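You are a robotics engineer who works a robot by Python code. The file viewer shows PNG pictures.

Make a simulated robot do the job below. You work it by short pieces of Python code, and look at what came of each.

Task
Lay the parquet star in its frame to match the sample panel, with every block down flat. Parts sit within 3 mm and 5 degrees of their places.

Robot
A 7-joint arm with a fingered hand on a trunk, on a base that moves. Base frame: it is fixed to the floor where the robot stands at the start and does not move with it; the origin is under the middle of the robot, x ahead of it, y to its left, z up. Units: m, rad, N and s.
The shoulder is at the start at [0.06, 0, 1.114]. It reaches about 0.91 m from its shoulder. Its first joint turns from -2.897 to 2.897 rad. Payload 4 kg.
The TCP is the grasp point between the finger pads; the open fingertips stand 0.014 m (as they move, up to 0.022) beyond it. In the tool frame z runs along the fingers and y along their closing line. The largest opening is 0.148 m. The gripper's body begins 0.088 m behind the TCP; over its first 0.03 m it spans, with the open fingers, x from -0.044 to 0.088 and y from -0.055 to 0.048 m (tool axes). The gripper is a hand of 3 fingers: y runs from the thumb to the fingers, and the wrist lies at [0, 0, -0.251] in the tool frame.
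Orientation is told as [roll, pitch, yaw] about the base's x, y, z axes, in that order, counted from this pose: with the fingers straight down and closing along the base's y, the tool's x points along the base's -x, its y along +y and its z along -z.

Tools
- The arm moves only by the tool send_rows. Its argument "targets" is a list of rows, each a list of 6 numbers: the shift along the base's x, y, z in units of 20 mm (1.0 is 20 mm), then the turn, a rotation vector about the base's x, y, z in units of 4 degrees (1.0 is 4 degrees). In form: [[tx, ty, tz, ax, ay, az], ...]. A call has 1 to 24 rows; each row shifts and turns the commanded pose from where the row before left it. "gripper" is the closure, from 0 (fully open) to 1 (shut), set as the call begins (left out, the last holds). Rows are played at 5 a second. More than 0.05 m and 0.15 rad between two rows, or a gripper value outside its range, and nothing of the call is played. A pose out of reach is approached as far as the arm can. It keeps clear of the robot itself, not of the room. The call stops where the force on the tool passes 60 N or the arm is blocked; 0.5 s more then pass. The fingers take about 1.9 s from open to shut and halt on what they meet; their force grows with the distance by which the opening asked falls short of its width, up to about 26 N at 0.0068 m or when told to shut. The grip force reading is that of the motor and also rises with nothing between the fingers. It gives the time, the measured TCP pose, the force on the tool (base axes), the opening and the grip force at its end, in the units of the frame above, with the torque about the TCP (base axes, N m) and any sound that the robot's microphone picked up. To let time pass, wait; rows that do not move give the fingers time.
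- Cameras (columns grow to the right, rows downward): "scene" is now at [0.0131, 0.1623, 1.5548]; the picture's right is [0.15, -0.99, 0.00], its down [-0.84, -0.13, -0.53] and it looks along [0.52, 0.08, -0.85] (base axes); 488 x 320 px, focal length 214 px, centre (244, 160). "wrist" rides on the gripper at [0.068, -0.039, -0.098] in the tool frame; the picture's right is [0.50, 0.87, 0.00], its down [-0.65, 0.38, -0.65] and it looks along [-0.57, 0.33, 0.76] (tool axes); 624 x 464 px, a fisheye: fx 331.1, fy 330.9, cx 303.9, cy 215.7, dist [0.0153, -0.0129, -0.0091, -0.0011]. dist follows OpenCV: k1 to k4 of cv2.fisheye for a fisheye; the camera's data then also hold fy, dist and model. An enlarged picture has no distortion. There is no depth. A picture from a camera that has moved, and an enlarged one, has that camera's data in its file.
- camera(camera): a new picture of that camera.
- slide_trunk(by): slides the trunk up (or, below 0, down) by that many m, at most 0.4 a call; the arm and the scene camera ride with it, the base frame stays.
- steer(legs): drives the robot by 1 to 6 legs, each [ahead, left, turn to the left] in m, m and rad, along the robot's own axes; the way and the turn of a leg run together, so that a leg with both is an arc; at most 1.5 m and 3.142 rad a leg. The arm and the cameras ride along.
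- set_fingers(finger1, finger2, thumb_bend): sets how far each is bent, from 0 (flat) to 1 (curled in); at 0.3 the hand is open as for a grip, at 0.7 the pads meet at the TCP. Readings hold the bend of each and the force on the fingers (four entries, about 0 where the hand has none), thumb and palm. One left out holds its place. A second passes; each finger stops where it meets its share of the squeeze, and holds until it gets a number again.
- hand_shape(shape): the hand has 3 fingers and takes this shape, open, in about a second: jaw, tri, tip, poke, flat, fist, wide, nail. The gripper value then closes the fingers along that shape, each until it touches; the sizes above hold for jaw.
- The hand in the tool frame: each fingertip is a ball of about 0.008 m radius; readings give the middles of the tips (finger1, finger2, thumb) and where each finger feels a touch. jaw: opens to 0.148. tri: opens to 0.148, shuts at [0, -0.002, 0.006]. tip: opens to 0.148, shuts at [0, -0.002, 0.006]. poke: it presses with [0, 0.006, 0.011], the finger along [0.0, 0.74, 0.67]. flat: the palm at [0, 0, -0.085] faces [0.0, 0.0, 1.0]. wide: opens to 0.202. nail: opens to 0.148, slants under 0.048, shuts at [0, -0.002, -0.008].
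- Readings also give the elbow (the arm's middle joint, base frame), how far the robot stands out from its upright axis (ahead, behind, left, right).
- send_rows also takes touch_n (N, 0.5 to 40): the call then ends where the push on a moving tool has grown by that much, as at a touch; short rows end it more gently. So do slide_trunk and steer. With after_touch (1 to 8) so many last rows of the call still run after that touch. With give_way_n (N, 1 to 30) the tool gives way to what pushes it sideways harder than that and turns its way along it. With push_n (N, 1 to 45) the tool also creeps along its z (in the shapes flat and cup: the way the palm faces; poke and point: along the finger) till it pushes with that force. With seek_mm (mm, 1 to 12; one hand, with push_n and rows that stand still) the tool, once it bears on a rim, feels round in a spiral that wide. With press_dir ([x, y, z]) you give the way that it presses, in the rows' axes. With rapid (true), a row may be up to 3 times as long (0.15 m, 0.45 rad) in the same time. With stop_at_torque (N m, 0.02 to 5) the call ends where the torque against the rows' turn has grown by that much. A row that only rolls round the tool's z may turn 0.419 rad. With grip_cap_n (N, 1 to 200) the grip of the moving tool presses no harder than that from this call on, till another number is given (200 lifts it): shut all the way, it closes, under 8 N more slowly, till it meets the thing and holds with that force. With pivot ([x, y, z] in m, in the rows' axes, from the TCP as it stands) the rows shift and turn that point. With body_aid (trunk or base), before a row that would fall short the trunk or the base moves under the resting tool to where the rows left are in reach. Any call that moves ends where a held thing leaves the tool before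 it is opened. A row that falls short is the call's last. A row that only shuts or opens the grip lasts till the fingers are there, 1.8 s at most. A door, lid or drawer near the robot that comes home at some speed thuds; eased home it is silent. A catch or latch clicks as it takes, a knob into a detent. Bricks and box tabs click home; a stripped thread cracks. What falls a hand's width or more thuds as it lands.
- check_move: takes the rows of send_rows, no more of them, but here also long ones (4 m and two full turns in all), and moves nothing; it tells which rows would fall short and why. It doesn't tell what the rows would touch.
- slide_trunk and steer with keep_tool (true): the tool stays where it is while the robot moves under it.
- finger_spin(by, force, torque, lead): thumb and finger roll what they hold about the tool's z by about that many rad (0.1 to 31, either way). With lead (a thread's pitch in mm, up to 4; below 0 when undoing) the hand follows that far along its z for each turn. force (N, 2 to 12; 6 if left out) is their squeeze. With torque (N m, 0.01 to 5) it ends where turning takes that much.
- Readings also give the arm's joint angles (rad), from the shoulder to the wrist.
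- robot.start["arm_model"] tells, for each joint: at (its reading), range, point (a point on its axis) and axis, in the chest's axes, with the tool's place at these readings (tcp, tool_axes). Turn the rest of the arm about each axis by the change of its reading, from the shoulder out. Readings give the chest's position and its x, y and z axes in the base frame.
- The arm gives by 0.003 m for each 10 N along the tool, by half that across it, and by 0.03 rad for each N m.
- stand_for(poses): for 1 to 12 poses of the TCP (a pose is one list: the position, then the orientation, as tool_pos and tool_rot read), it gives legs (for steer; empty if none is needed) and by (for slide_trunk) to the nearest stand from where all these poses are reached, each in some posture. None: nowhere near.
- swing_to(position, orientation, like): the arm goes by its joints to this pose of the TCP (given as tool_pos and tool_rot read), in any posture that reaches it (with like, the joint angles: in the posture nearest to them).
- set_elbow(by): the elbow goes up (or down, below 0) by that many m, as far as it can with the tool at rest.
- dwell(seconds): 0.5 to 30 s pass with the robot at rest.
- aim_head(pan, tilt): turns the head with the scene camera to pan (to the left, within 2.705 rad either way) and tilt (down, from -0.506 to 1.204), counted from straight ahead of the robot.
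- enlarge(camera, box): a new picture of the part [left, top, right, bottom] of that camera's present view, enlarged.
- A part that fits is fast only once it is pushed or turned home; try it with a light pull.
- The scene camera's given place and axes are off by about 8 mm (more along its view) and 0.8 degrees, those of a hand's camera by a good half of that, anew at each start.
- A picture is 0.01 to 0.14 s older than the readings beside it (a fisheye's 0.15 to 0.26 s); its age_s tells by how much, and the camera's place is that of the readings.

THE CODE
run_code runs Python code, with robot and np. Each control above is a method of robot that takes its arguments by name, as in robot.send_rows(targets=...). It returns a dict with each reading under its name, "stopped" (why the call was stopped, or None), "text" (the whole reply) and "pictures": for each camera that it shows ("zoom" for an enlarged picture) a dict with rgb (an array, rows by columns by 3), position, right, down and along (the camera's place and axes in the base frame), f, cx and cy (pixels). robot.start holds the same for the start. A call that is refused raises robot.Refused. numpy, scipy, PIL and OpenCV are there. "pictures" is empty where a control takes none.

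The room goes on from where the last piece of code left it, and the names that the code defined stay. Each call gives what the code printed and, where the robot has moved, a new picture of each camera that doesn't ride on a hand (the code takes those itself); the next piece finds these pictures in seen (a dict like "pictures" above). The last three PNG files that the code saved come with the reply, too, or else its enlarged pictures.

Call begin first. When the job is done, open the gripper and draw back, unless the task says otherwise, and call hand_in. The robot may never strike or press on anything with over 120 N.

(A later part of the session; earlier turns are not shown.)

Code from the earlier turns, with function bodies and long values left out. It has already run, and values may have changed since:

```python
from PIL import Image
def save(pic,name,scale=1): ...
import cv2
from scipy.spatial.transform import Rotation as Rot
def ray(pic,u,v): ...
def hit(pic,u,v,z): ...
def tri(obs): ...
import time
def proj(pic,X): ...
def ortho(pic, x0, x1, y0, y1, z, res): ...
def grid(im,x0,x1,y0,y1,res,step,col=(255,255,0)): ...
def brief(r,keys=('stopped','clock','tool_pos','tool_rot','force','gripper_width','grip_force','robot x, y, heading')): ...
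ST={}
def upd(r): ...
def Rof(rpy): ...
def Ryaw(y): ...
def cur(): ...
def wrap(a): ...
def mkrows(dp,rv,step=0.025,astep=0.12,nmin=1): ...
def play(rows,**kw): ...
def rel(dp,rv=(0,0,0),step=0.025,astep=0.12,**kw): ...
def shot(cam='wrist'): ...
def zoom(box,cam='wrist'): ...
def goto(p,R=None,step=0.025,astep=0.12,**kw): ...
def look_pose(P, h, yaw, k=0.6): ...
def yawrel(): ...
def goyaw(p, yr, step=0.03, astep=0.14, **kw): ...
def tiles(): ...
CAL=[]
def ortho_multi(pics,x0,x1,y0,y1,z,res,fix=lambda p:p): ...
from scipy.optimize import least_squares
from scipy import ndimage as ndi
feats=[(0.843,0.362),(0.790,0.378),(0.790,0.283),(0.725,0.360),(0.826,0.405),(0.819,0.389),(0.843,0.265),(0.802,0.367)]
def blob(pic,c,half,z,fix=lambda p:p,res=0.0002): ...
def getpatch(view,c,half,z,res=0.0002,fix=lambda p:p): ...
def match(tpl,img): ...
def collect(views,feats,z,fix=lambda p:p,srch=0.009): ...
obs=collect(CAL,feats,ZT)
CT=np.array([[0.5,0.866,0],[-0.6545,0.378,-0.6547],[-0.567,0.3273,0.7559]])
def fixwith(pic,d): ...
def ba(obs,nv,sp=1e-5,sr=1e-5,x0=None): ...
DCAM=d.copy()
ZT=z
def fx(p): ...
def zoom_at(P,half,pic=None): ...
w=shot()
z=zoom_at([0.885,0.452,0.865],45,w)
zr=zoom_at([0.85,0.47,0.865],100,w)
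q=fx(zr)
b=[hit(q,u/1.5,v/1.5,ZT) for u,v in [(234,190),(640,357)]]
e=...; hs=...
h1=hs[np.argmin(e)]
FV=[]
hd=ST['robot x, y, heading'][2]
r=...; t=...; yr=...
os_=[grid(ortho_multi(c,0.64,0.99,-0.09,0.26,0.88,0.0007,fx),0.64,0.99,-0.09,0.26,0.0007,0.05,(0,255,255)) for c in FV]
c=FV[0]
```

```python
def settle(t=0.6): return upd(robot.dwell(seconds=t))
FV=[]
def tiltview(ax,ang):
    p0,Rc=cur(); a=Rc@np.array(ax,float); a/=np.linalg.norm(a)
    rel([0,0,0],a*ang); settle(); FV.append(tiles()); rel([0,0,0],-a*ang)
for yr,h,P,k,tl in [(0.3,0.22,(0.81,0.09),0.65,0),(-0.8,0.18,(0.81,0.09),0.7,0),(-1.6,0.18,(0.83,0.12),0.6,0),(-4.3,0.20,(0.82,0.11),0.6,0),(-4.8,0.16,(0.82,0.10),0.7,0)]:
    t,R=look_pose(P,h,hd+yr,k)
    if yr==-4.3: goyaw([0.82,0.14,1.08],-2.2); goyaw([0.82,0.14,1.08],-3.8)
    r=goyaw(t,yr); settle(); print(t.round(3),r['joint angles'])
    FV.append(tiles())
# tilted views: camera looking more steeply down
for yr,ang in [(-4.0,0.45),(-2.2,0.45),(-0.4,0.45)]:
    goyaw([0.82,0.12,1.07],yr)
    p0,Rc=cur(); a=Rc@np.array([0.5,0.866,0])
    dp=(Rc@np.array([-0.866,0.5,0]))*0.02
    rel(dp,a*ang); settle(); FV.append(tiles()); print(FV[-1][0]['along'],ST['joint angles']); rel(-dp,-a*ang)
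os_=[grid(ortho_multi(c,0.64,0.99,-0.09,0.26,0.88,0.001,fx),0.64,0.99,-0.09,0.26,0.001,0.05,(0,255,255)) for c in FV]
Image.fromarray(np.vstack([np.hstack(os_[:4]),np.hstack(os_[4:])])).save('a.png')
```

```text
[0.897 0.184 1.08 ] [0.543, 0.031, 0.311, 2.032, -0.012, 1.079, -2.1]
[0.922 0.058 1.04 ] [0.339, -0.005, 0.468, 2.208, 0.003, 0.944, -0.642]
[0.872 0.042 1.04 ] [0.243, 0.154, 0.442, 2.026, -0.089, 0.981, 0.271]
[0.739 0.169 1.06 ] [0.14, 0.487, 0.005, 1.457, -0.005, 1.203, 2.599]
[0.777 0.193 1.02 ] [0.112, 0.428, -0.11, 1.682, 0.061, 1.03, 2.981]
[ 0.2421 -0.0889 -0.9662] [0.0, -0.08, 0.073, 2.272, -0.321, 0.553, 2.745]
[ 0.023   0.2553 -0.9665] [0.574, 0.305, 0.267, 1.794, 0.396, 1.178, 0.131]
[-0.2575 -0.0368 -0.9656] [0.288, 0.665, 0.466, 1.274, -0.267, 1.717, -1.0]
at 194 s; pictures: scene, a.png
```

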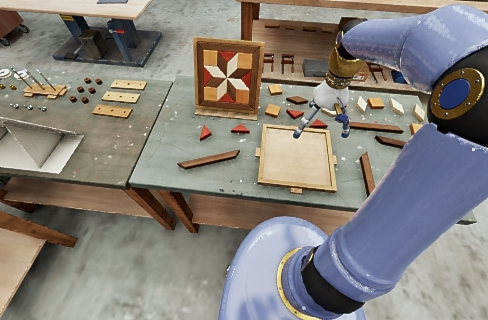

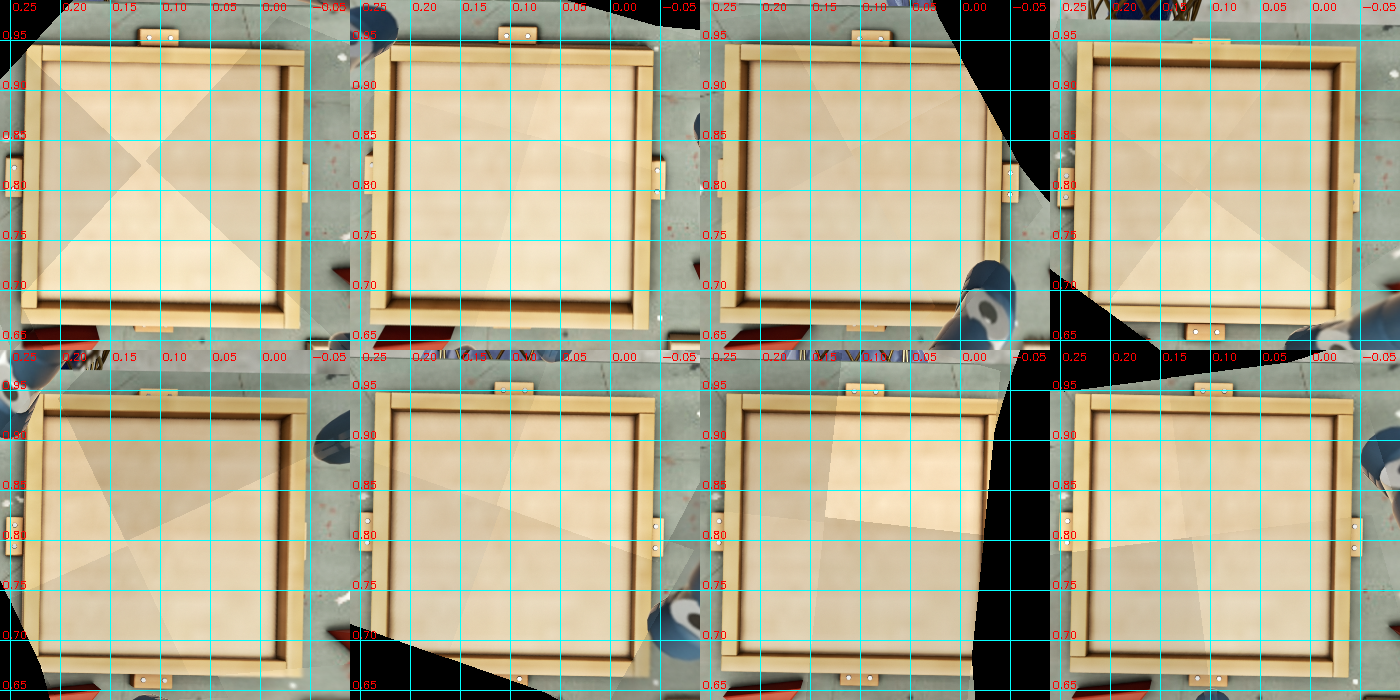

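```python
def sample(img,uv):
    return cv2.remap(img,(uv[...,0]-0.5).astype(np.float32),(uv[...,1]-0.5).astype(np.float32),cv2.INTER_LINEAR)
def fimg(pic):
    if 'g' not in pic: pic['g']=cv2.GaussianBlur(np.asarray(pic['rgb']).astype(np.float32),(0,0),0.8)
    return pic['g']
def isfinger(c):
    r,g,b=c[...,0],c[...,1],c[...,2]
    return (b>r*1.15+3)
def find_edge(pic,q,A,B,rng,n=14,t0=0.08,t1=0.92,score=None,thr=2.0):
    """search along image normals; left side of A->B (seen from above) is 'inside'. returns measured pixels"""
    A=np.asarray(A,float);B=np.asarray(B,float);ts=np.linspace(t0,t1,n);P=A+ts[:,None]*(B-A)
    e=(B-A)/np.linalg.norm(B-A);nin=np.cross([0,0,1.],e)
    uv,zz=proj(q,P);uv2,_=proj(q,P+e*1e-4);uv3,_=proj(q,P+nin*1e-4)
    tg=uv2-uv;tg/=np.linalg.norm(tg,axis=1,keepdims=True);nn=np.stack([-tg[:,1],tg[:,0]],1)
    nn*=np.sign(((uv3-uv)*nn).sum(1))[:,None]
    dist=np.linalg.norm(P-q['position'],axis=1);R=max(3,int(np.ceil(rng*pic['f']/np.median(zz if pic.get('model')!='fisheye' else dist))))
    ss=np.arange(-R-4,R+4.01,0.5);img=fimg(pic);H,W=img.shape[:2]
    G=uv[:,None,:]+ss[None,:,None]*nn[:,None,:]
    ok=(zz>0.02)&(G[...,0].min(1)>4)&(G[...,0].max(1)<W-4)&(G[...,1].min(1)>4)&(G[...,1].max(1)<H-4)
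    if not ok.any(): return np.zeros((0,2))
    pr=sum(sample(img,G+k*tg[:,None,:]) for k in(-2,-1,0,1,2))/5
    g=pr[:,2:]-pr[:,:-2]   # towards inside
    s=np.linalg.norm(g,axis=-1) if score is None else score(g,pr[:,1:-1])
    out=[]
    for i in np.where(ok)[0]:
        if isfinger(pr[i]).any(): continue
        j=6+int(np.argmax(s[i,6:-6]))
        if s[i,j]<thr or s[i,j]<s[i,j-1] or s[i,j]<s[i,j+1]: continue
        dd=0.5*(s[i,j-1]-s[i,j+1])/(s[i,j-1]-2*s[i,j]+s[i,j+1]-1e-9)
        out.append(uv[i]+(ss[j+1]+dd*0.5)*nn[i])
    return np.array(out).reshape(-1,2)
def camrays(pic,uv):
    x=(uv[:,0]-pic['cx'])/pic['f'];y=(uv[:,1]-pic['cy'])/pic.get('fy',pic['f'])
    if pic.get('model')=='fisheye':
        td=np.hypot(x,y);k=pic['dist'];t=td.copy()
        for i in range(8):
            t-=(t*(1+k[0]*t**2+k[1]*t**4+k[2]*t**6+k[3]*t**8)-td)/(1+3*k[0]*t**2+5*k[1]*t**4+7*k[2]*t**6+9*k[3]*t**8)
        s=np.sin(t)/np.maximum(td,1e-9);return np.stack([x*s,y*s,np.cos(t)],1)
    d=np.stack([x,y,np.ones_like(x)],1);return d/np.linalg.norm(d,axis=1,keepdims=True)
def axes(q): return np.array([q['right'],q['down'],q['along']])
def lineres(c,Ax,rays,A,B):
    d=rays@Ax;e=B-A;e=e/np.linalg.norm(e);m=np.cross(d,e);m/=np.linalg.norm(m,axis=1,keepdims=True)
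    return m@(A-c)
def rot2(a): return np.array([[np.cos(a),-np.sin(a)],[np.sin(a),np.cos(a)]])
def sq(h): return np.array([[h,-h],[h,h],[-h,h],[-h,-h]])
def place(poly,pose,z): return np.c_[poly@rot2(pose[2]).T+pose[:2],np.full(len(poly),z)]
FR=np.array([0.8045,0.098,0.016]);HI=0.1235;HO=0.1395;ZR=0.88;ZF=0.868
red=lambda g,c: g[...,0]
neg=lambda g,c:-g[...,0]
def frame_edges(FR,HI,HO,ZR,ZF):
    E={}
    for nm,h,z in(('it',HI,ZR),('ot',HO,ZR),('ib',HI,ZF)):
        V=place(sq(h),FR,z)
        for i in range(4):E[nm,i]=(V[i],V[(i+1)%4])
    return E
def frame_obs(views,rng,fixs=None):
    out=[];E=frame_edges(FR,HI,HO,ZR,ZF)
    for vi,v in enumerate(views):
        for pic in v[1:]:
            q=fx(pic) if fixs is None else fixs(pic,vi)
            for (nm,i),(A,B) in E.items():
                nin=np.cross([0,0,1.],(B-A)/np.linalg.norm(B-A));s=(q['position']-A)@nin;hgt=q['position'][2]-A[2]
                if nm=='it' and s/hgt>0.25: sc=neg;tag='itf'
                elif nm=='ot' and s/hgt>0.05: sc=lambda g,c:g[...,0]-0.5*g[...,2];tag='otf'
                elif nm=='ib' and s/hgt>0.4: sc=red;tag='ib'
                else: continue
                uv=find_edge(pic,q,A,B,rng,n=24,score=sc,thr=4)
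                if len(uv)>=3: out.append((vi,nm,i,pic,uv,camrays(pic,uv)))
    return out
fo=frame_obs(FV,0.003)
def draw(pic,uvs,lines=(),q=None,sc=1):
    im=cv2.resize(np.ascontiguousarray(pic['rgb']).astype(np.uint8),None,fx=sc,fy=sc,interpolation=cv2.INTER_CUBIC)
    for A,B in lines:
        P=np.asarray(A)+np.linspace(0,1,12)[:,None]*(np.asarray(B)-A);p,zz=proj(q,P)
        if (zz>0.01).all() and np.abs(p).max()<1e4: cv2.polylines(im,[((p*sc-0.5)*16).astype(np.int32)],False,(0,255,255),1,cv2.LINE_AA,4)
    for uv in uvs:
        for p in uv: cv2.circle(im,(int(p[0]*sc),int(p[1]*sc)),2,(255,0,255),-1)
    return im
ims=[draw(p,[o[4] for o in fo if o[3] is p]) for p in FV[1][1:]]
Image.fromarray(np.vstack([np.hstack(ims[:2]),np.hstack(ims[2:])])).save('b.png')
# screws
scr=[]
for i in range(4):
    for s in(-0.011,0.011):
        scr.append(rot2(FR[2]+i*np.pi/2)@[HO+0.0095,s]+FR[:2])
def screw_obs(views,vi0,zs,fixs=None):
    out=[]
    for vi,v in enumerate(views):
        for k,c in enumerate(scr):
            for pic in v[1:]:
                q=fx(pic);half=0.009;res=0.0001
                uv,zz=proj(q,[[c[0]+a*half,c[1]+b*half,zs] for a in(-1,1) for b in(-1,1)])
                if not((uv>2).all() and (uv<622).all()): continue
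                o=ortho_multi([pic],c[0]-half,c[0]+half,c[1]-half,c[1]+half,zs,res,fx).astype(float)
                m=(o[...,2]>0.9*o[...,0])&(o[...,2]>0.85*o[...,2].max())&(o[...,2]>150)
                lab,n=ndi.label(m)
                if n==0: continue
                ar=ndi.sum(m,lab,range(1,n+1));j=np.argmax(ar)+1;ii,jj=np.nonzero(lab==j);a=ar[j-1]*0.01
                ev=np.linalg.eigvalsh(np.cov(ii,jj)) if len(ii)>3 else [0,1]
                if 11<a<26 and ev[0]/ev[1]>0.75 and ii.min()>0 and jj.min()>0 and ii.max()<179 and jj.max()<179:
                    P=np.array([c[0]+half-ii.mean()*res,c[1]+half-jj.mean()*res,zs]);out.append((vi+vi0,k,pic,proj(q,P)[0],a));break
    return out
so=screw_obs(FV+CAL,0,0.870);print(len(so),[round(o[4],1) for o in so],len(fo))
```

```text
49 [np.float64(13.4), np.float64(13.4), np.float64(13.6), np.float64(13.6), np.float64(14.1), np.float64(14.1), np.float64(12.6), np.float64(13.2), np.float64(13.8), np.float64(13.7), np.float64(14.1), np.float64(13.4), np.float64(13.4), np.float64(14.0), np.float64(13.8), np.float64(14.2), np.float64(14.0), np.float64(13.8), np.float64(13.3), np.float64(12.8), np.float64(12.5), np.float64(13.3), np.float64(13.3), np.float64(13.5), np.float64(12.9), np.float64(12.7), np.float64(12.7), np.float64(12.8), np.float64(13.0), np.float64(13.1), np.float64(13.4), np.float64(13.3), np.float64(13.9), np.float64(13.8), np.float64(12.9), np.float64(12.9), np.float64(13.5), np.float64(12.9), np.float64(12.7), np.float64(12.7), np.float64(14.2), np.float64(14.2), np.float64(14.8), np.float64(14.3), np.float64(14.0), np.float64(12.8), np.float64(12.9), np.float64(12.7), np.float64(12.9)] 108
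at 194 s; pictures: b.png
```

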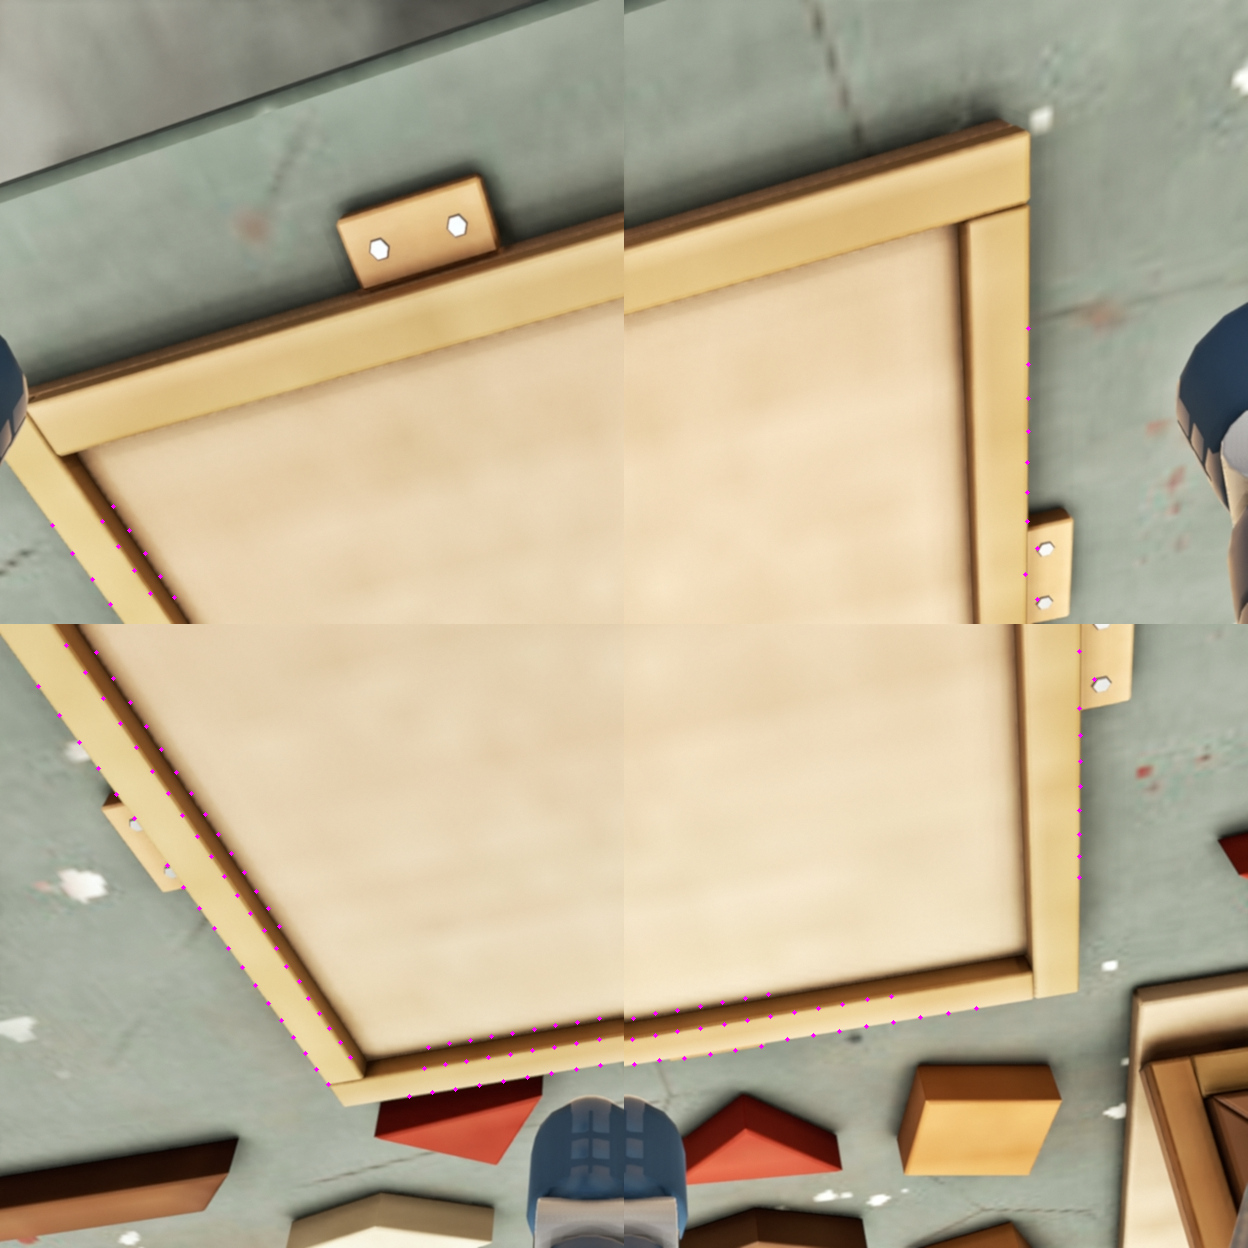

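```python
NV=len(FV)+len(CAL)
def camof(pic,d,e):
    A=axes(pic);U,_,V=np.linalg.svd(A);A=U@V;Rt=A.T@CT
    c=pic['position']+Rt@d[3:6]+e[:3]
    A2=Rot.from_rotvec(d[:3]).as_matrix()@A@Rot.from_rotvec(e[3:]).as_matrix().T
    return c,A2
VIEWS=FV+CAL
def joint(fo,so,obs,sp=0.0004,sr=0.0012):
    nf=len(feats)
    pts=[(vi,k,camrays(pic,uv[None])[0]) for vi,k,pic,uv,a in so]+[(vi+len(FV),8+k,camrays(pic,uv[None])[0]) for vi,k,pic,uv,sc in obs]
    def unpack(x): return x[:6],x[6:9],x[9:13],x[13:15],x[15:15+16+2*nf].reshape(-1,2),x[31+2*nf:].reshape(-1,6)
    def res(x,split=False):
        d,fr,(hi,ho,zr,zf),(zs,zt),F,E=unpack(x)
        cams=[camof(v[0],d,E[i]) for i,v in enumerate(VIEWS)]
        Ed=frame_edges(fr,hi,ho,zr,zf)
        r1=np.concatenate([lineres(*cams[vi],rays,*Ed[nm,i])/(0.0003 if nm!='ib' else 0.001) for vi,nm,i,pic,uv,rays in fo])
        r2=[]
        for vi,k,ry in pts:
            c,A=cams[vi];P=np.r_[F[k],zs if k<8 else zt];v=A@(P-c);r2+=list((v/np.linalg.norm(v)-ry)[:2]*np.linalg.norm(v)/0.0001)
        if split: return r1,np.array(r2)
        return np.r_[r1,r2,E[:,:3].ravel()/sp,E[:,3:].ravel()/sr,(F-np.array(scr+feats)).ravel()/0.05,d[3:]/0.004]
    x=np.r_[DCAM,FR,HI,HO,ZR,ZF,0.87,ZT,np.array(scr+feats).ravel(),np.zeros(6*NV)]
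    s=least_squares(res,x,x_scale=1e-3,loss='soft_l1',f_scale=1.5,max_nfev=15)
    cov=np.linalg.pinv(s.jac.T@s.jac);r1,r2=res(s.x,True)
    return unpack(s.x),np.sqrt(np.diag(cov))[:15],r1,r2
t0=time.time()
(d,fr,dims,zz,F,E),sd,r1,r2=joint(fo,so,obs)
np.set_printoptions(suppress=True,linewidth=160)
print(d.round(5),fr.round(5),dims.round(5),zz.round(5));print((sd*1000).round(2));print(np.median(abs(r1))*0.3,np.std(r2)*0.1,time.time()-t0);print((E*1000).round(2))
```

```text
[ 0.0066  -0.00708  0.01313  0.00305 -0.00021  0.00059] [0.80593 0.09754 0.00059] [0.12292 0.13861 0.88092 0.87063] [0.86925 0.85853]
[0.55 1.3  1.81 0.36 0.38 1.03 0.27 0.25 2.19 0.25 0.28 0.97 0.97 0.95 0.97]
0.14134471133086848 0.2530321909925823 13.02812147140503
[[ 0.95 -0.52 -0.11 -0.02  0.19  1.77]
 [ 1.13  0.42 -0.01  0.53 -1.06  1.79]
 [ 0.76  0.18  0.33  0.44 -0.44  1.66]
 [ 0.16 -0.19 -0.12  0.14  0.71  1.26]
 [ 0.67  0.54  0.23  0.49  0.19  1.45]
 [ 0.5  -0.86 -1.58 -0.39  0.01  2.27]
 [ 0.61  0.35  0.57  0.04 -0.36  2.39]
 [ 0.16 -0.68 -0.5  -0.12  0.29  2.6 ]
 [-2.24  1.1   0.2   0.14  0.45 -0.86]
 [-2.41  1.9   1.08  0.3   0.63 -0.49]
 [-1.47  1.37 -0.8   0.21  0.34 -0.57]
 [-1.15  0.42 -0.15  0.08  0.29 -0.05]
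 [-2.68  0.93  0.38  0.36  0.6   0.77]
 [-1.69  1.83 -0.03  0.79  0.32 -0.36]
 [-0.9   1.01 -0.4   0.51  0.33 -0.14]
 [-1.49  1.04 -0.45  0.36  0.31 -0.23]]
at 194 s; pictures: none, as the robot has not moved
```

```python
def fixs(pic,vi):
    q=dict(pic);c,A=camof(pic,DCAM,E[vi]);q['position']=c;q['right'],q['down'],q['along']=A;return q
for it,rng in enumerate((0.002,0.0012)):
    DCAM=d.copy();FR=fr.copy();HI,HO,ZR,ZF=dims;ZT=zz[1]
    fo=frame_obs(FV,rng,fixs)
    (d,fr,dims,zz,F,E),sd,r1,r2=joint(fo,so,obs)
    print(d.round(5),fr.round(5),dims.round(5),zz.round(5));print((sd*1000).round(2));print(np.median(abs(r1))*0.3,np.std(r2)*0.1)
print((E*1000).round(2));print((F[:8]-fr[:2]).round(4))
k=0
for vi,k_,pic,uv,a in so: print(vi,k_,(r2[2*k:2*k+2]*0.1).round(2),end='; ');k+=1
```

```text
[ 0.00644 -0.00913  0.01161  0.00227 -0.00062  0.00061] [ 0.80656  0.09747 -0.00502] [0.1228  0.1384  0.88085 0.87076] [0.86895 0.8604 ]
[0.53 1.23 1.74 0.36 0.4  1.14 0.35 0.23 2.06 0.23 0.26 1.07 1.08 1.06 1.08]
0.08241410246426221 0.17880160611116458
[ 0.00637 -0.00966  0.01255  0.00272 -0.00112 -0.00024] [ 0.80539  0.09781 -0.00471] [0.12307 0.13868 0.88154 0.87143] [0.86987 0.85882]
[0.52 1.2  1.69 0.35 0.37 1.04 0.21 0.25 2.   0.27 0.3  0.93 0.94 0.92 0.94]
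0.08921286976145713 0.518147094336668
[[ 0.44 -0.08  0.19 -0.35 -0.18  0.13]
 [ 0.98  0.46  0.06  0.21 -0.32 -0.03]
 [ 0.11  0.74  0.12  0.25  0.12 -0.04]
 [-0.46  0.05 -0.13  0.13  0.29  0.08]
 [ 0.15  0.68  0.29  0.52 -0.18  0.16]
 [-0.16 -0.58 -1.39 -0.32  0.19  0.54]
 [ 0.12  0.4   0.9   0.14 -0.06  0.72]
 [-0.28 -0.44 -0.39 -0.05  0.21  0.61]
 [-1.54  1.15  0.14  0.15  0.32 -0.41]
 [-1.74  1.5   0.68  0.23  0.37 -0.3 ]
 [-0.64  1.32 -0.23  0.24  0.15 -0.34]
 [-1.04  0.39  0.32  0.11  0.2  -0.01]
 [-2.12  0.85  0.49  0.33  0.47  0.45]
 [-0.89  1.49 -0.03  0.42  0.16 -0.05]
 [-0.43  1.12 -0.26  0.37  0.12 -0.06]
 [-0.66  1.14 -0.57  0.31  0.14 -0.06]]
[[ 0.1485 -0.0124]
 [ 0.1486  0.0099]
 [ 0.012   0.1484]
 [-0.0099  0.1483]
 [-0.1487  0.0115]
 [-0.1487 -0.0106]
 [-0.0115 -0.1484]
 [ 0.0106 -0.1486]]
0 0 [0.12 0.62]; 0 1 [0.02 0.48]; 0 2 [-0.16 -0.1 ]; 0 3 [ 0.21 -0.24]; 1 0 [ 0.65 -0.13]; 1 1 [ 0.55 -0.12]; 1 6 [0.06 0.21]; 1 7 [0.07 0.28]; 2 0 [ 0.26 -0.68]; 2 1 [ 0.2  -0.62]; 2 6 [-0.17 -0.05]; 3 2 [ 0.19 -0.05]; 3 3 [0.2  0.25]; 3 4 [-0.59 -0.31]; 3 5 [-0.44 -0.39]; 4 2 [-0.03  0.1 ]; 4 3 [0.19 0.38]; 4 4 [-0.39  0.1 ]; 4 5 [-0.33 -0.04]; 5 0 [-0.6   0.02]; 5 1 [-0.46 -0.03]; 5 2 [0.03 0.08]; 5 3 [0.   0.43]; 5 7 [-0.14  0.1 ]; 6 0 [-0.05 -0.44]; 6 1 [-0.02 -0.29]; 6 2 [ 0.09 -0.  ]; 6 3 [-0.29 -0.18]; 6 4 [ 0.22 -0.27]; 6 5 [ 0.23 -0.1 ]; 7 0 [0.76 0.19]; 7 1 [0.63 0.12]; 7 2 [-0.05 -0.02]; 7 3 [ 0.15 -0.31]; 7 4 [0.37 0.46]; 7 5 [0.14 0.29]; 7 6 [-0.05 -0.2 ]; 7 7 [0.01 0.06]; 8 2 [-2.01  0.64]; 8 3 [-1.55  0.65]; 10 2 [-0.48  2.58]; 10 3 [-0.45  2.19]; 11 3 [1.12 1.7 ]; 13 2 [ 1.86 -1.36]; 13 3 [ 1.67 -1.03]; 14 2 [ 0.  -1.4]; 14 3 [ 0.06 -1.05]; 15 2 [-1.12 -0.9 ]; 15 3 [-0.88 -0.76];
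at 194 s; pictures: none, as the robot has not moved
```

```python
def gn(res,x,it=8,nrob=None,c=2.0,h=1e-6):
    x=np.array(x,float)
    for k in range(it):
        r=res(x);J=np.stack([(res(x+h*np.eye(len(x))[i])-r)/h for i in range(len(x))],1)
        dx=np.zeros(len(x))
        for j in range(8):
            rr=r+J@dx;w=1/(1+(rr/c)**2) if (j>0 or k>0) else np.ones(len(r))
            if nrob is not None: w[nrob:]=1
            Hs=J.T@(J*w[:,None]);dx=-np.linalg.solve(Hs+1e-6*np.eye(len(x)),J.T@(w*r))
        x+=dx
        if np.abs(dx).max()<3e-6: break
    return x,np.linalg.inv(Hs+1e-6*np.eye(len(x)))
def joint(fo,so,obs,sp=0.0005,sr=0.0012):
    nf=len(feats)
    pts=[(vi,k,camrays(pic,uv[None])[0]) for vi,k,pic,uv,a in so]+[(vi+len(FV),8+k,camrays(pic,uv[None])[0]) for vi,k,pic,uv,sc in obs]
    def unpack(x): return x[:6],x[6:9],x[9:13],x[13:15],x[15:15+16+2*nf].reshape(-1,2),x[31+2*nf:].reshape(-1,6)
    def res(x,split=False):
        d,fr,(hi,ho,zr,zf),(zs,zt),F,E=unpack(x)
        cams=[camof(v[0],d,E[i]) for i,v in enumerate(VIEWS)]
        Ed=frame_edges(fr,hi,ho,zr,zf)
        r1=np.concatenate([lineres(*cams[vi],rays,*Ed[nm,i])/(0.0005 if nm!='ib' else 0.0015) for vi,nm,i,pic,uv,rays in fo])
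        r2=[]
        for vi,k,ry in pts:
            c,A=cams[vi];P=np.r_[F[k],zs if k<8 else zt];v=A@(P-c);r2+=list((v/np.linalg.norm(v)-ry)[:2]*np.linalg.norm(v)/0.0001)
        if split: return r1,np.array(r2)
        return np.r_[r1,r2,E[:,:3].ravel()/sp,E[:,3:].ravel()/sr,(F-np.array(scr+feats)).ravel()/0.05,d[3:]/0.004]
    x=np.r_[DCAM,FR,HI,HO,ZR,ZF,0.87,ZT,np.array(scr+feats).ravel(),np.zeros(6*NV)]
    r1,r2=res(x,True)
    x,cov=gn(res,x,5,len(r1)+len(r2));r1,r2=res(x,True)
    return unpack(x),np.sqrt(np.diag(cov))[:15],r1,r2
for it,rng in enumerate((0.002,0.001)):
    DCAM=d.copy();FR=fr.copy();HI,HO,ZR,ZF=dims;ZT=zz[1]
    fo=frame_obs(FV,rng,fixs)
    (d,fr,dims,zz,F,E),sd,r1,r2=joint(fo,so,obs)
    print(d.round(5),fr.round(5),dims.round(5),zz.round(5));print((sd*1000).round(2));print(np.median(abs(r1))*0.5,np.std(r2)*0.1)
print((E*1000).round(2));print((F[:8]-fr[:2]).round(4))
```

```text
[ 0.00644 -0.00212 -0.00021  0.0021   0.00087  0.00129] [ 0.80541  0.09803 -0.01944] [0.12199 0.13749 0.88217 0.87211] [0.87057 0.86099]
[0.53 0.8  1.03 0.23 0.21 0.85 0.21 0.22 1.21 0.17 0.19 0.84 0.86 0.82 0.82]
0.07999587032766332 0.11077614170212552
[ 0.00641 -0.0021  -0.00021  0.00211  0.00087  0.00123] [ 0.8054   0.09801 -0.01946] [0.12201 0.13751 0.88219 0.8722 ] [0.87061 0.86103]
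[0.53 0.8  1.03 0.23 0.21 0.85 0.21 0.22 1.21 0.17 0.19 0.84 0.86 0.82 0.82]
0.07830324859728274 0.11070167292024712
[[ 0.31 -0.25 -0.19 -0.86 -0.52  0.33]
 [ 0.29 -0.26  0.14  0.77 -0.77 -0.82]
 [ 0.09  0.16 -0.17  0.71  0.13 -0.67]
 [-0.25  0.45 -0.07 -0.12  0.8  -0.09]
 [ 0.43  0.52  0.52  1.34 -0.17  0.36]
 [-0.35 -0.55 -1.46 -0.08  0.76  0.24]
 [ 0.3  -0.03  0.82 -0.6   0.37  0.99]
 [ 0.16 -0.38 -0.31 -0.96 -0.86  0.25]
 [-0.03 -0.61 -0.26 -0.76 -0.01 -0.41]
 [-0.52  0.56  1.28 -0.35  0.8  -0.97]
 [-0.03  0.49 -0.93  0.2   0.16 -0.48]
 [ 0.43 -0.12  0.77  0.44 -0.69 -0.53]
 [-0.92  0.25 -0.12  0.53  0.43  1.35]
 [-0.17  0.03  0.47  0.78 -0.3  -0.18]
 [ 0.56 -0.31 -0.43 -0.28 -0.18 -0.05]
 [-0.3   0.06 -0.05 -0.34  0.09  0.38]]
[[ 0.1471 -0.0138]
 [ 0.1475  0.0082]
 [ 0.0139  0.1469]
 [-0.0081  0.1473]
 [-0.1468  0.0138]
 [-0.1472 -0.0082]
 [-0.0137 -0.147 ]
 [ 0.0083 -0.1474]]
at 194 s; pictures: none, as the robot has not moved
```

```python
DCAM=d.copy();FR=fr.copy();HI,HO,ZR,ZF=dims;ZT=zz[1]
def fx(p):
    if p.get('scene'): return p
    q=dict(p);c,A=camof(p,DCAM,np.zeros(6));q['position']=c;q['right'],q['down'],q['along']=A;return q
SV=[]
for yr,p in [(-0.55,(0.80,0.15,1.16)),(-0.55,(0.80,0.45,1.16)),(-1.3,(0.88,0.40,1.12))]:
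    r=goyaw(p,yr);settle();print(r['joint angles'],r['tool_pos']);SV.append(tiles())
r=goyaw((0.90,0.1,1.12),0.3);r=goyaw((0.92,-0.08,1.08),0.3);settle();SV.append(tiles());print(r['joint angles'])
os_=[grid(ortho_multi(c,0.38,1.0,-0.45,0.75,0.878,0.0015,fx),0.38,1.0,-0.45,0.75,0.0015,0.1,(0,255,255)) for c in SV]
Image.fromarray(np.vstack([np.hstack(os_[:2]),np.hstack(os_[2:])])).save('a.png')
```

```text
[0.496, 0.258, 0.48, 1.511, -0.115, 1.401, -1.037] [0.8006, 0.1485, 1.1623]
[0.822, 0.696, 0.333, 0.831, -0.209, 1.644, -1.6] [0.801, 0.4508, 1.1585]
[0.855, 0.342, 0.208, 1.496, -0.07, 1.314, -0.92] [0.8794, 0.4006, 1.1209]
[0.339, 0.103, 0.909, 1.983, -0.091, 1.096, -1.258]
at 207 s; pictures: scene, a.png
```

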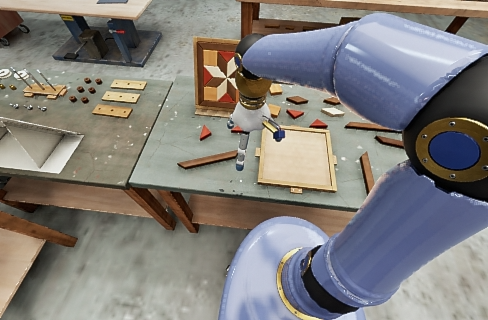

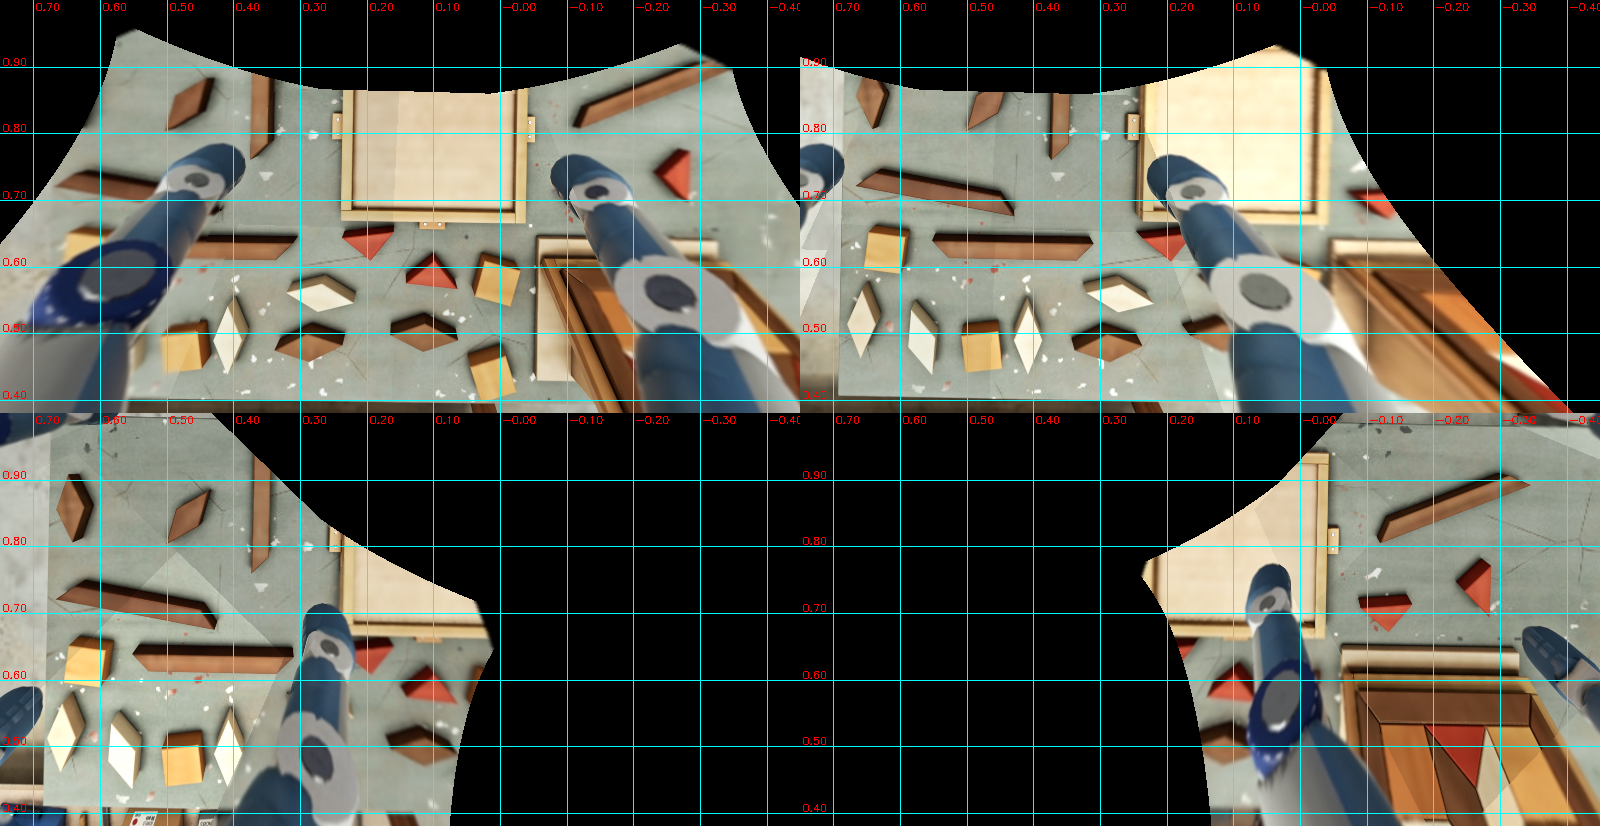

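```python
AM=robot.start['arm_model']
def fk(q,chest=None,caxes=None):
    T=np.eye(4)
    for i in range(7):
        R=Rot.from_rotvec(np.array(AM['axis'][i])/np.linalg.norm(AM['axis'][i])*(q[i]-AM['at'][i])).as_matrix();p=np.array(AM['point'][i])
        M=np.eye(4);M[:3,:3]=R;M[:3,3]=p-R@p;T=T@M
    p=T[:3,:3]@AM['tcp']+T[:3,3];R=T[:3,:3]@np.array(AM['tool_axes']).T
    C=np.array(ST['chest axes'] if caxes is None else caxes).T;c=np.array(ST['chest position'] if chest is None else chest)
    return C@p+c,C@R
qa=np.array([-0.312, 0.908, -1.121, 1.73, 0.906, 1.117, 1.925]);qb=np.array([0.229, 0.588, -0.274, 1.73, 0.195, 0.848, 2.435]);qc=np.array([0.504, 0.476, -0.105, 2.044, 0.08, 0.627, 1.665])
for a,b in((qa,qb),(qb,qc)):
    for t in np.linspace(0,1,5):
        p,R=fk(a+t*(b-a));print(p.round(4),R[:,2].round(3))
print(fk(ST['joint angles'])[0],ST['tool_pos'])
r=robot.camera(camera='scene')
z=zoom([330,130,430,220],'scene');save(z,'z.png',1.5)
```

```text
[0.8045 0.3041 0.9366] [ 0.001  0.004 -1.   ]
[0.823  0.3043 0.9172] [ 0.066 -0.037 -0.997]
[0.8285 0.3027 0.9112] [ 0.088 -0.05  -0.995]
[0.8216 0.3021 0.9177] [ 0.066 -0.035 -0.997]
[0.8039 0.3036 0.9371] [-0.     0.006 -1.   ]
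[0.8039 0.3036 0.9371] [-0.     0.006 -1.   ]
[0.8287 0.3135 0.9277] [ 0.002  0.003 -1.   ]
[0.8535 0.3204 0.9191] [ 0.004  0.002 -1.   ]
[0.8781 0.3246 0.9114] [ 0.003  0.001 -1.   ]
[0.9023 0.3263 0.9044] [ 0.002  0.    -1.   ]
[ 0.9208077  -0.07968675  1.07965924] [0.9201, -0.0793, 1.0792]
at 207 s; pictures: z.png
```

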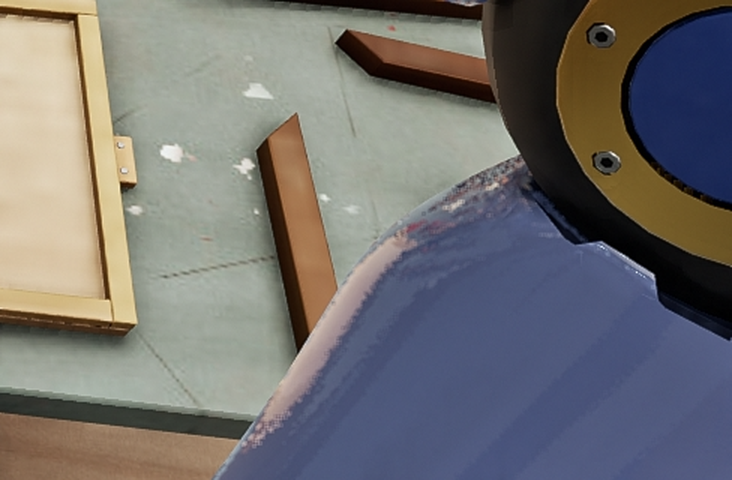

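```python
s22,c22=np.sin(np.pi/8),np.cos(np.pi/8)
DIM=dict(R=0.056,Q=0.056,T=0.055,L=0.241,W=0.025,H=0.0172,C=0.0012,D=0.0008)
def poly(t,D=None):
    D=D or DIM
    if t=='R': a=D['R'];return np.array([[a*c22,0],[0,a*s22],[-a*c22,0],[0,-a*s22]])
    if t=='Q': return sq(D['Q']/2)
    if t=='T':   # origin at the incentre, apex +y
        a=D['T'];ri=a*(1-0.5**.5);h=a*0.5**.5;return np.array([[h,-ri],[0,h-ri],[-h,-ri]])
    if t=='S':   # long side at -y
        L,W=D['L'],D['W'];return np.array([[L/2,-W/2],[L/2-W,W/2],[-L/2+W,W/2],[-L/2,-W/2]])
def inset(P,c):
    n=len(P);out=[]
    for i in range(n):
        e1=P[i]-P[i-1];e2=P[(i+1)%n]-P[i];n1=np.array([-e1[1],e1[0]])/np.linalg.norm(e1);n2=np.array([-e2[1],e2[0]])/np.linalg.norm(e2)
        out.append(P[i]+c*(n1+n2)/(1+n1@n2))
    return np.array(out)
q=fx(zr);c=np.array([hit(q,u/1.5,v/1.5,ZT+0.0173) for u,v in [(213,273),(394,605),(744,725),(650,449)]])
print(np.cross(c[1]-c[0],c[2]-c[1]))
if np.cross(c[1]-c[0],c[2]-c[1])[2]<0: c=c[::-1]
import matplotlib
```

```text
[0.         0.         0.00213317]
Traceback (most recent call last):
  File "code27", line 21, in <module>
    import matplotlib
ModuleNotFoundError: No module named 'matplotlib'
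at 207 s; pictures: none, as the robot has not moved
```

```python
for i in range(4):
    A,B=c[i],c[(i+1)%4];e=(B-A)/np.linalg.norm(B-A);nin=np.cross([0,0,1],e)
    offs=np.arange(-0.001,0.0035,0.0002);P=A+np.linspace(.2,.8,30)[:,None,None]*(B-A)+offs[None,:,None]*nin
    pr=sample(zr['rgb'].astype(np.float32),proj(q,P)[0]).mean(0)
    print(i,'slope',round(float((q['position']-A)@nin/(q['position'][2]-A[2])),2),pr[:,0].round().astype(int),pr[:,2].round().astype(int))
print((offs*1000).round(1))
```

```text
0 slope 0.43 [ 97  96  97  97  93  92  94  94  96 101 107 111 113 113 113 113 113 113 113 113 114 114 114] [90 89 86 76 57 41 31 26 25 30 36 40 42 42 41 41 41 41 41 42 42 42 42]
1 slope 1.01 [154 155 152 139 119 102  97 102 108 111 112 113 113 113 114 114 114 115 115 115 115 116 116] [144 143 135 115  84  55  40  38  40  41  42  42  42  42  43  43  43  43  43  44  44  44  44]
2 slope -0.13 [ 64  65  67  70  75  83  95 107 117 123 127 127 128 132 138 141 142 141 142 142 142 142 142] [36 35 35 32 27 25 28 34 40 42 43 41 42 48 55 60 61 61 61 61 61 61 61]
3 slope -0.71 [ 46  46  48  54  62  71  78  85  93 102 109 115 119 123 125 126 127 132 136 139 138 137 137] [ 9  9  8 10 12 15 18 21 26 32 37 41 44 46 45 44 45 50 55 59 58 57 57]
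[-1.  -0.8 -0.6 -0.4 -0.2  0.   0.2  0.4  0.6  0.8  1.   1.2  1.4  1.6  1.8  2.   2.2  2.4  2.6  2.8  3.   3.2  3.4]
at 207 s; pictures: none, as the robot has not moved
```

```python
DIM.update(C=0.0016,D=0.0013,H=0.0168)
def T6(p):  # x,y,theta,z,rx,ry -> R,t  (z is the underside)
    return Rot.from_rotvec([p[4],p[5],0]).as_matrix()@Rot.from_rotvec([0,0,p[2]]).as_matrix(),np.array([p[0],p[1],p[3]])
def bedges(t,p,D=None):
    D=D or DIM;P=poly(t,D);n=len(P);R,o=T6(p);f=lambda Q,z:np.c_[Q,np.full(n,z)]@R.T+o
    Vb,Vs,Vt=f(P,0),f(P,D['H']),f(inset(P,D['C']),D['H']+D['D']);E={}
    for i in range(n):
        j=(i+1)%n;E['b',i]=(Vb[i],Vb[j]);E['sf',i]=E['sn',i]=(Vs[i],Vs[j]);E['t',i]=(Vt[i],Vt[j]);E['v',i]=(Vb[i],Vs[i])
    return E
def slopes(E,n,c):
    out=[]
    for i in range(n):
        A,B=E['sf',i];nin=np.cross([0,0,1.],(B-A)/np.linalg.norm(B-A));out.append((c-A)@nin/(c[2]-A[2]))
    return out
lum=lambda g,c:g.sum(-1)/1.7
def find_vedge(pic,q,A,B,rng,n=6):
    ts=np.linspace(0.25,0.85,n);P=A+ts[:,None]*(B-A);uv,zz=proj(q,P);tg=uv[-1]-uv[0]
    if np.linalg.norm(tg)<10 or (zz<0.02).any(): return np.zeros((0,2))
    tg/=np.linalg.norm(tg);nn=np.array([-tg[1],tg[0]]);R=max(3,int(np.ceil(rng*pic['f']/zz.mean())));ss=np.arange(-R-4,R+4.01,0.5)
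    img=fimg(pic);H,W=img.shape[:2];G=uv[:,None,:]+ss[None,:,None]*nn
    if G.min()<4 or G[...,0].max()>W-4 or G[...,1].max()>H-4: return np.zeros((0,2))
    pr=sum(sample(img,G+k*tg) for k in(-1,0,1))/3;s=np.linalg.norm(pr[:,2:]-pr[:,:-2],axis=-1);out=[]
    for i in range(n):
        if isfinger(pr[i]).any(): continue
        j=6+int(np.argmax(s[i,6:-6]))
        if s[i,j]<5 or s[i,j]<s[i,j-1] or s[i,j]<s[i,j+1]: continue
        out.append(uv[i]+(ss[j+1]+0.25*(s[i,j-1]-s[i,j+1])/(s[i,j-1]-2*s[i,j]+s[i,j+1]-1e-9))*nn)
    return np.array(out).reshape(-1,2)
def block_obs(t,p,pics,rng,kinds=('sf','sn','t','b','v'),qs=None):
    E=bedges(t,p);n=len(poly(t));out=[]
    for k,pic in enumerate(pics):
        q=fx(pic) if qs is None else qs[k];sl=slopes(E,n,q['position'])
        for i in range(n):
            L=np.linalg.norm(E['b',i][0]-E['b',i][1]);m=int(np.clip(L/0.003,8,40));t0=min(0.12,0.006/L);s=sl[i];todo=[]
            if s>1.25: todo.append(('t',None))
            elif s>0.0: todo.append(('sf',None))
            elif s<-0.2:
                todo.append(('sn',lum))
                if s<-0.3: todo.append(('b',None))
            for nm,sc in todo:
                if nm not in kinds: continue
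                uv=find_edge(pic,q,*E[nm,i],rng,n=m,t0=t0,t1=1-t0,score=sc,thr=3)
                if len(uv)>=3: out.append((k,nm,i,uv,camrays(pic,uv)))
            if 'v' in kinds and sl[i]*sl[i-1]<0 and min(abs(sl[i]),abs(sl[i-1]))>0.1:
                uv=find_vedge(pic,q,*E['v',i],rng)
                if len(uv)>=3: out.append((k,'v',i,uv,camrays(pic,uv)))
    return out
SIG=dict(sf=0.00015,t=0.00015,sn=0.0003,b=0.0004,v=0.0002)
BIAS=dict(sf=0,t=0,sn=0,b=0,v=0)
def bres(t,p,ob,cams,D=None):
    E=bedges(t,p,D);out=[]
    for k,nm,i,uv,rays in ob:
        A,B=E[nm,i]
        if BIAS[nm]: 
            sh=np.cross([0,0,1.],(B-A)/np.linalg.norm(B-A))*BIAS[nm];A=A+sh;B=B+sh
        out.append(lineres(*cams[k],rays,A,B)/SIG[nm])
    return np.concatenate(out) if out else np.zeros(0)
def coarse(t,p,pics,dxy=0.012,dth=0.2):
    P=poly(t);half=np.abs(P).max()+dxy+0.006;res=0.0005
    o=ortho_multi(pics,p[0]-half,p[0]+half,p[1]-half,p[1]+half,p[3]+DIM['H'],res,fx).astype(np.float32)
    valid=cv2.erode(((o.sum(-1)>0)&~isfinger(o)).astype(np.uint8),np.ones((7,7)))
    o=cv2.GaussianBlur(o,(0,0),1.5);gx=-np.gradient(o,axis=0)*valid[...,None];gy=-np.gradient(o,axis=1)*valid[...,None]
    c=fx(pics[0])['position'];N=int(dxy/res);best=(-1e9,)
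    for th in p[2]+np.arange(-dth,dth+1e-6,0.02 if t!='S' else 0.006):
        V=P@rot2(th).T;S=np.zeros((2*N+1,2*N+1))
        for i in range(len(V)):
            A,B=V[i],V[(i+1)%len(V)];e=(B-A)/np.linalg.norm(B-A);nin=np.array([-e[1],e[0]]);g=gx*nin[0]+gy*nin[1]
            near=(c[:2]-p[:2]-A)@nin/(c[2]-p[3])<-0.12
            sc=np.minimum(g.sum(-1)/1.7 if near else np.linalg.norm(g,axis=-1),12)
            for tt in np.linspace(0.08,0.92,12):
                X=A+tt*(B-A);ii=int(round((half-X[0])/res));jj=int(round((half-X[1])/res))
                S+=sc[ii-N:ii+N+1,jj-N:jj+N+1]
        a,b=np.unravel_index(S.argmax(),S.shape)
        if S[a,b]>best[0]: best=(S[a,b],p[0]-(a-N)*res,p[1]-(b-N)*res,th)
    return np.r_[best[1:],p[3:]]
def fit_block(t,p,pics,free=(0,1,2),rngs=(0.0015,0.0008),kinds=('sf','sn','t','b','v'),prior=None,qs=None):
    p=np.array(p,float);qs=qs or [fx(x) for x in pics];cams=[(q['position'],axes(q)) for q in qs];free=list(free);p0=p.copy()
    sg=np.array([0.01,0.01,0.2,0.005,0.05,0.05]) if prior is None else np.array(prior)
    for rng in rngs:
        ob=block_obs(t,p,pics,rng,kinds,qs)
        if not ob: return p,None,[]
        def res(x):
            pp=p.copy();pp[free]=x;return np.r_[bres(t,pp,ob,cams),((pp-p0)/sg)[free]]
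        x,cov=gn(res,p[free],4,len(res(p[free]))-len(free));p[free]=x
    r=bres(t,p,ob,cams)
    return p,(len(r),round(float(np.median(abs(r))),2),round(float((abs(r)<2).mean()),2)),ob
def showfit(t,p,pic,ob=(),k=0,sc=1,q=None):
    E=bedges(t,p);q=q or fx(pic);n=len(poly(t));sl=slopes(E,n,q['position'])
    L=[E['sf',i] for i in range(n)]+[E['b',i] for i in range(n) if sl[i]<0]
    return draw(pic,[o[3] for o in ob if o[0]==k],L,q,sc)
pi=np.pi
B={'D1':('R',0.845,0.468,-0.66,2),'D2':('R',0.857,0.641,0,2),'D3':('R',0.487,0.288,pi/2,0),'D4':('R',0.497,0.116,pi/2,0),
'W1':('R',0.555,0.270,pi/2-0.15,0),'W2':('R',0.49,0.41,0,1),'W3':('R',0.488,0.567,0.27,1),'W4':('R',0.513,0.657,0,1),
'Q1':('Q',0.619,0.622,-0.1,1),'Q2':('Q',0.472,0.477,0.05,1),'Q3':('Q',0.573,0.005,-0.25,0),'Q4':('Q',0.437,0.012,0.25,0),
'T1':('T',0.633,0.198,pi/2,0),'T2':('T',0.586,0.103,-pi/2-0.1,0),'T3':('T',0.695,-0.128,pi/2,3),'T4':('T',0.738,-0.268,0,3),
'S1':('S',0.88,0.36,pi,2),'S2':('S',0.707,0.548,-pi/2-0.18,2),'S3':('S',0.622,0.43,pi/2,2),'S4':('S',0.858,-0.228,-pi/2+0.38,3)}
BL={}
for n,(t,x,y,th,v) in B.items():
    p=coarse(t,np.array([x,y,th,ZT,0,0]),SV[v]);BL[n]=[t,p]
def overlay(view,x0,x1,y0,y1,z,res,names=None,polys=()):
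    im=ortho_multi(view,x0,x1,y0,y1,z,res,fx)
    f=lambda V:(np.c_[(y1-V[:,1])/res,(x1-V[:,0])/res]*16).astype(np.int32)
    for n,(t,p) in BL.items():
        if names is not None and n not in names: continue
        V=place(poly(t),p,0);cv2.polylines(im,[f(V)],True,(0,255,255),1,cv2.LINE_AA,4)
        cv2.putText(im,n,(int((y1-p[1])/res)-8,int((x1-p[0])/res)+4),0,0.4,(0,0,255),1)
    for V in polys: cv2.polylines(im,[f(V)],True,(255,0,255),1,cv2.LINE_AA,4)
    return im
os_=[overlay(c,0.38,1.0,-0.45,0.75,0.878,0.0015) for c in SV]
Image.fromarray(np.vstack([np.hstack(os_[:2]),np.hstack(os_[2:])])).save('a.png')
for n in BL: print(n,BL[n][1][:3].round(4))
```

```text
Traceback (most recent call last):
  File "code29", line 100, in <module>
    p=coarse(t,np.array([x,y,th,ZT,0,0]),SV[v]);BL[n]=[t,p]
  File "code29", line 73, in coarse
    S+=sc[ii-N:ii+N+1,jj-N:jj+N+1]
ValueError: operands could not be broadcast together with shapes (49,49) (0,49) (49,49)
at 207 s; pictures: none, as the robot has not moved
```

```python
def coarse(t,p,pics,dxy=0.012,dth=0.2):
    P=poly(t);half=np.linalg.norm(P,axis=1).max()+dxy+0.006;res=0.0005
    o=ortho_multi(pics,p[0]-half,p[0]+half,p[1]-half,p[1]+half,p[3]+DIM['H'],res,fx).astype(np.float32)
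    valid=cv2.erode(((o.sum(-1)>0)&~isfinger(o)).astype(np.uint8),np.ones((7,7)))
    o=cv2.GaussianBlur(o,(0,0),1.5);gx=-np.gradient(o,axis=0)*valid[...,None];gy=-np.gradient(o,axis=1)*valid[...,None]
    c=fx(pics[0])['position'];N=int(dxy/res);best=(-1e9,)
    for th in p[2]+np.arange(-dth,dth+1e-6,0.02 if t!='S' else 0.006):
        V=P@rot2(th).T;S=np.zeros((2*N+1,2*N+1))
        for i in range(len(V)):
            A,B=V[i],V[(i+1)%len(V)];e=(B-A)/np.linalg.norm(B-A);nin=np.array([-e[1],e[0]]);g=gx*nin[0]+gy*nin[1]
            near=(c[:2]-p[:2]-A)@nin/(c[2]-p[3])<-0.12
            sc=np.minimum(g.sum(-1)/1.7 if near else np.linalg.norm(g,axis=-1),12)
            for tt in np.linspace(0.08,0.92,12):
                X=A+tt*(B-A);ii=int(round((half-X[0])/res));jj=int(round((half-X[1])/res))
                S+=sc[ii-N:ii+N+1,jj-N:jj+N+1]
        a,b=np.unravel_index(S.argmax(),S.shape)
        if S[a,b]>best[0]: best=(S[a,b],p[0]-(a-N)*res,p[1]-(b-N)*res,th)
    return np.r_[best[1:],p[3:]]
BL={}
for n,(t,x,y,th,v) in B.items():
    p=coarse(t,np.array([x,y,th,ZT,0,0]),SV[v]);BL[n]=[t,p]
def overlay(view,x0,x1,y0,y1,z,res,names=None,polys=()):
    im=ortho_multi(view,x0,x1,y0,y1,z,res,fx)
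    f=lambda V:(np.c_[(y1-V[:,1])/res,(x1-V[:,0])/res]*16).astype(np.int32)
    for n,(t,p) in BL.items():
        if names is not None and n not in names: continue
        V=place(poly(t),p,0);cv2.polylines(im,[f(V)],True,(0,255,255),1,cv2.LINE_AA,4)
        cv2.putText(im,n,(int((y1-p[1])/res)-8,int((x1-p[0])/res)+4),0,0.4,(0,0,255),1)
    for V in polys: cv2.polylines(im,[f(V)],True,(255,0,255),1,cv2.LINE_AA,4)
    return im
os_=[overlay(c,0.38,1.0,-0.45,0.75,0.878,0.0015) for c in SV]
Image.fromarray(np.vstack([np.hstack(os_[:2]),np.hstack(os_[2:])])).save('a.png')
for n in BL: print(n,BL[n][1][:3].round(4))
```

```text
D1 [ 0.843   0.4705 -0.68  ]
D2 [0.8585 0.6455 0.06  ]
D3 [0.4785 0.2875 1.6508]
D4 [0.494  0.1155 1.4908]
W1 [0.554  0.272  1.4008]
W2 [ 0.492   0.4085 -0.02  ]
W3 [0.4875 0.5685 0.29  ]
W4 [ 0.5145  0.659  -0.04  ]
Q1 [ 0.621   0.6235 -0.16  ]
Q2 [0.4725 0.4785 0.11  ]
Q3 [ 0.5755  0.0045 -0.29  ]
Q4 [0.431  0.0105 0.29  ]
T1 [0.632  0.198  1.6508]
T2 [ 0.587   0.1015 -1.7108]
T3 [ 0.6945 -0.1295  1.6308]
T4 [ 0.7325 -0.269  -0.06  ]
S1 [0.88   0.3575 3.1156]
S2 [ 0.7105  0.5485 -1.7528]
S3 [0.623  0.433  1.5448]
S4 [ 0.8605 -0.2295 -1.2048]
at 207 s; pictures: a.png
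```

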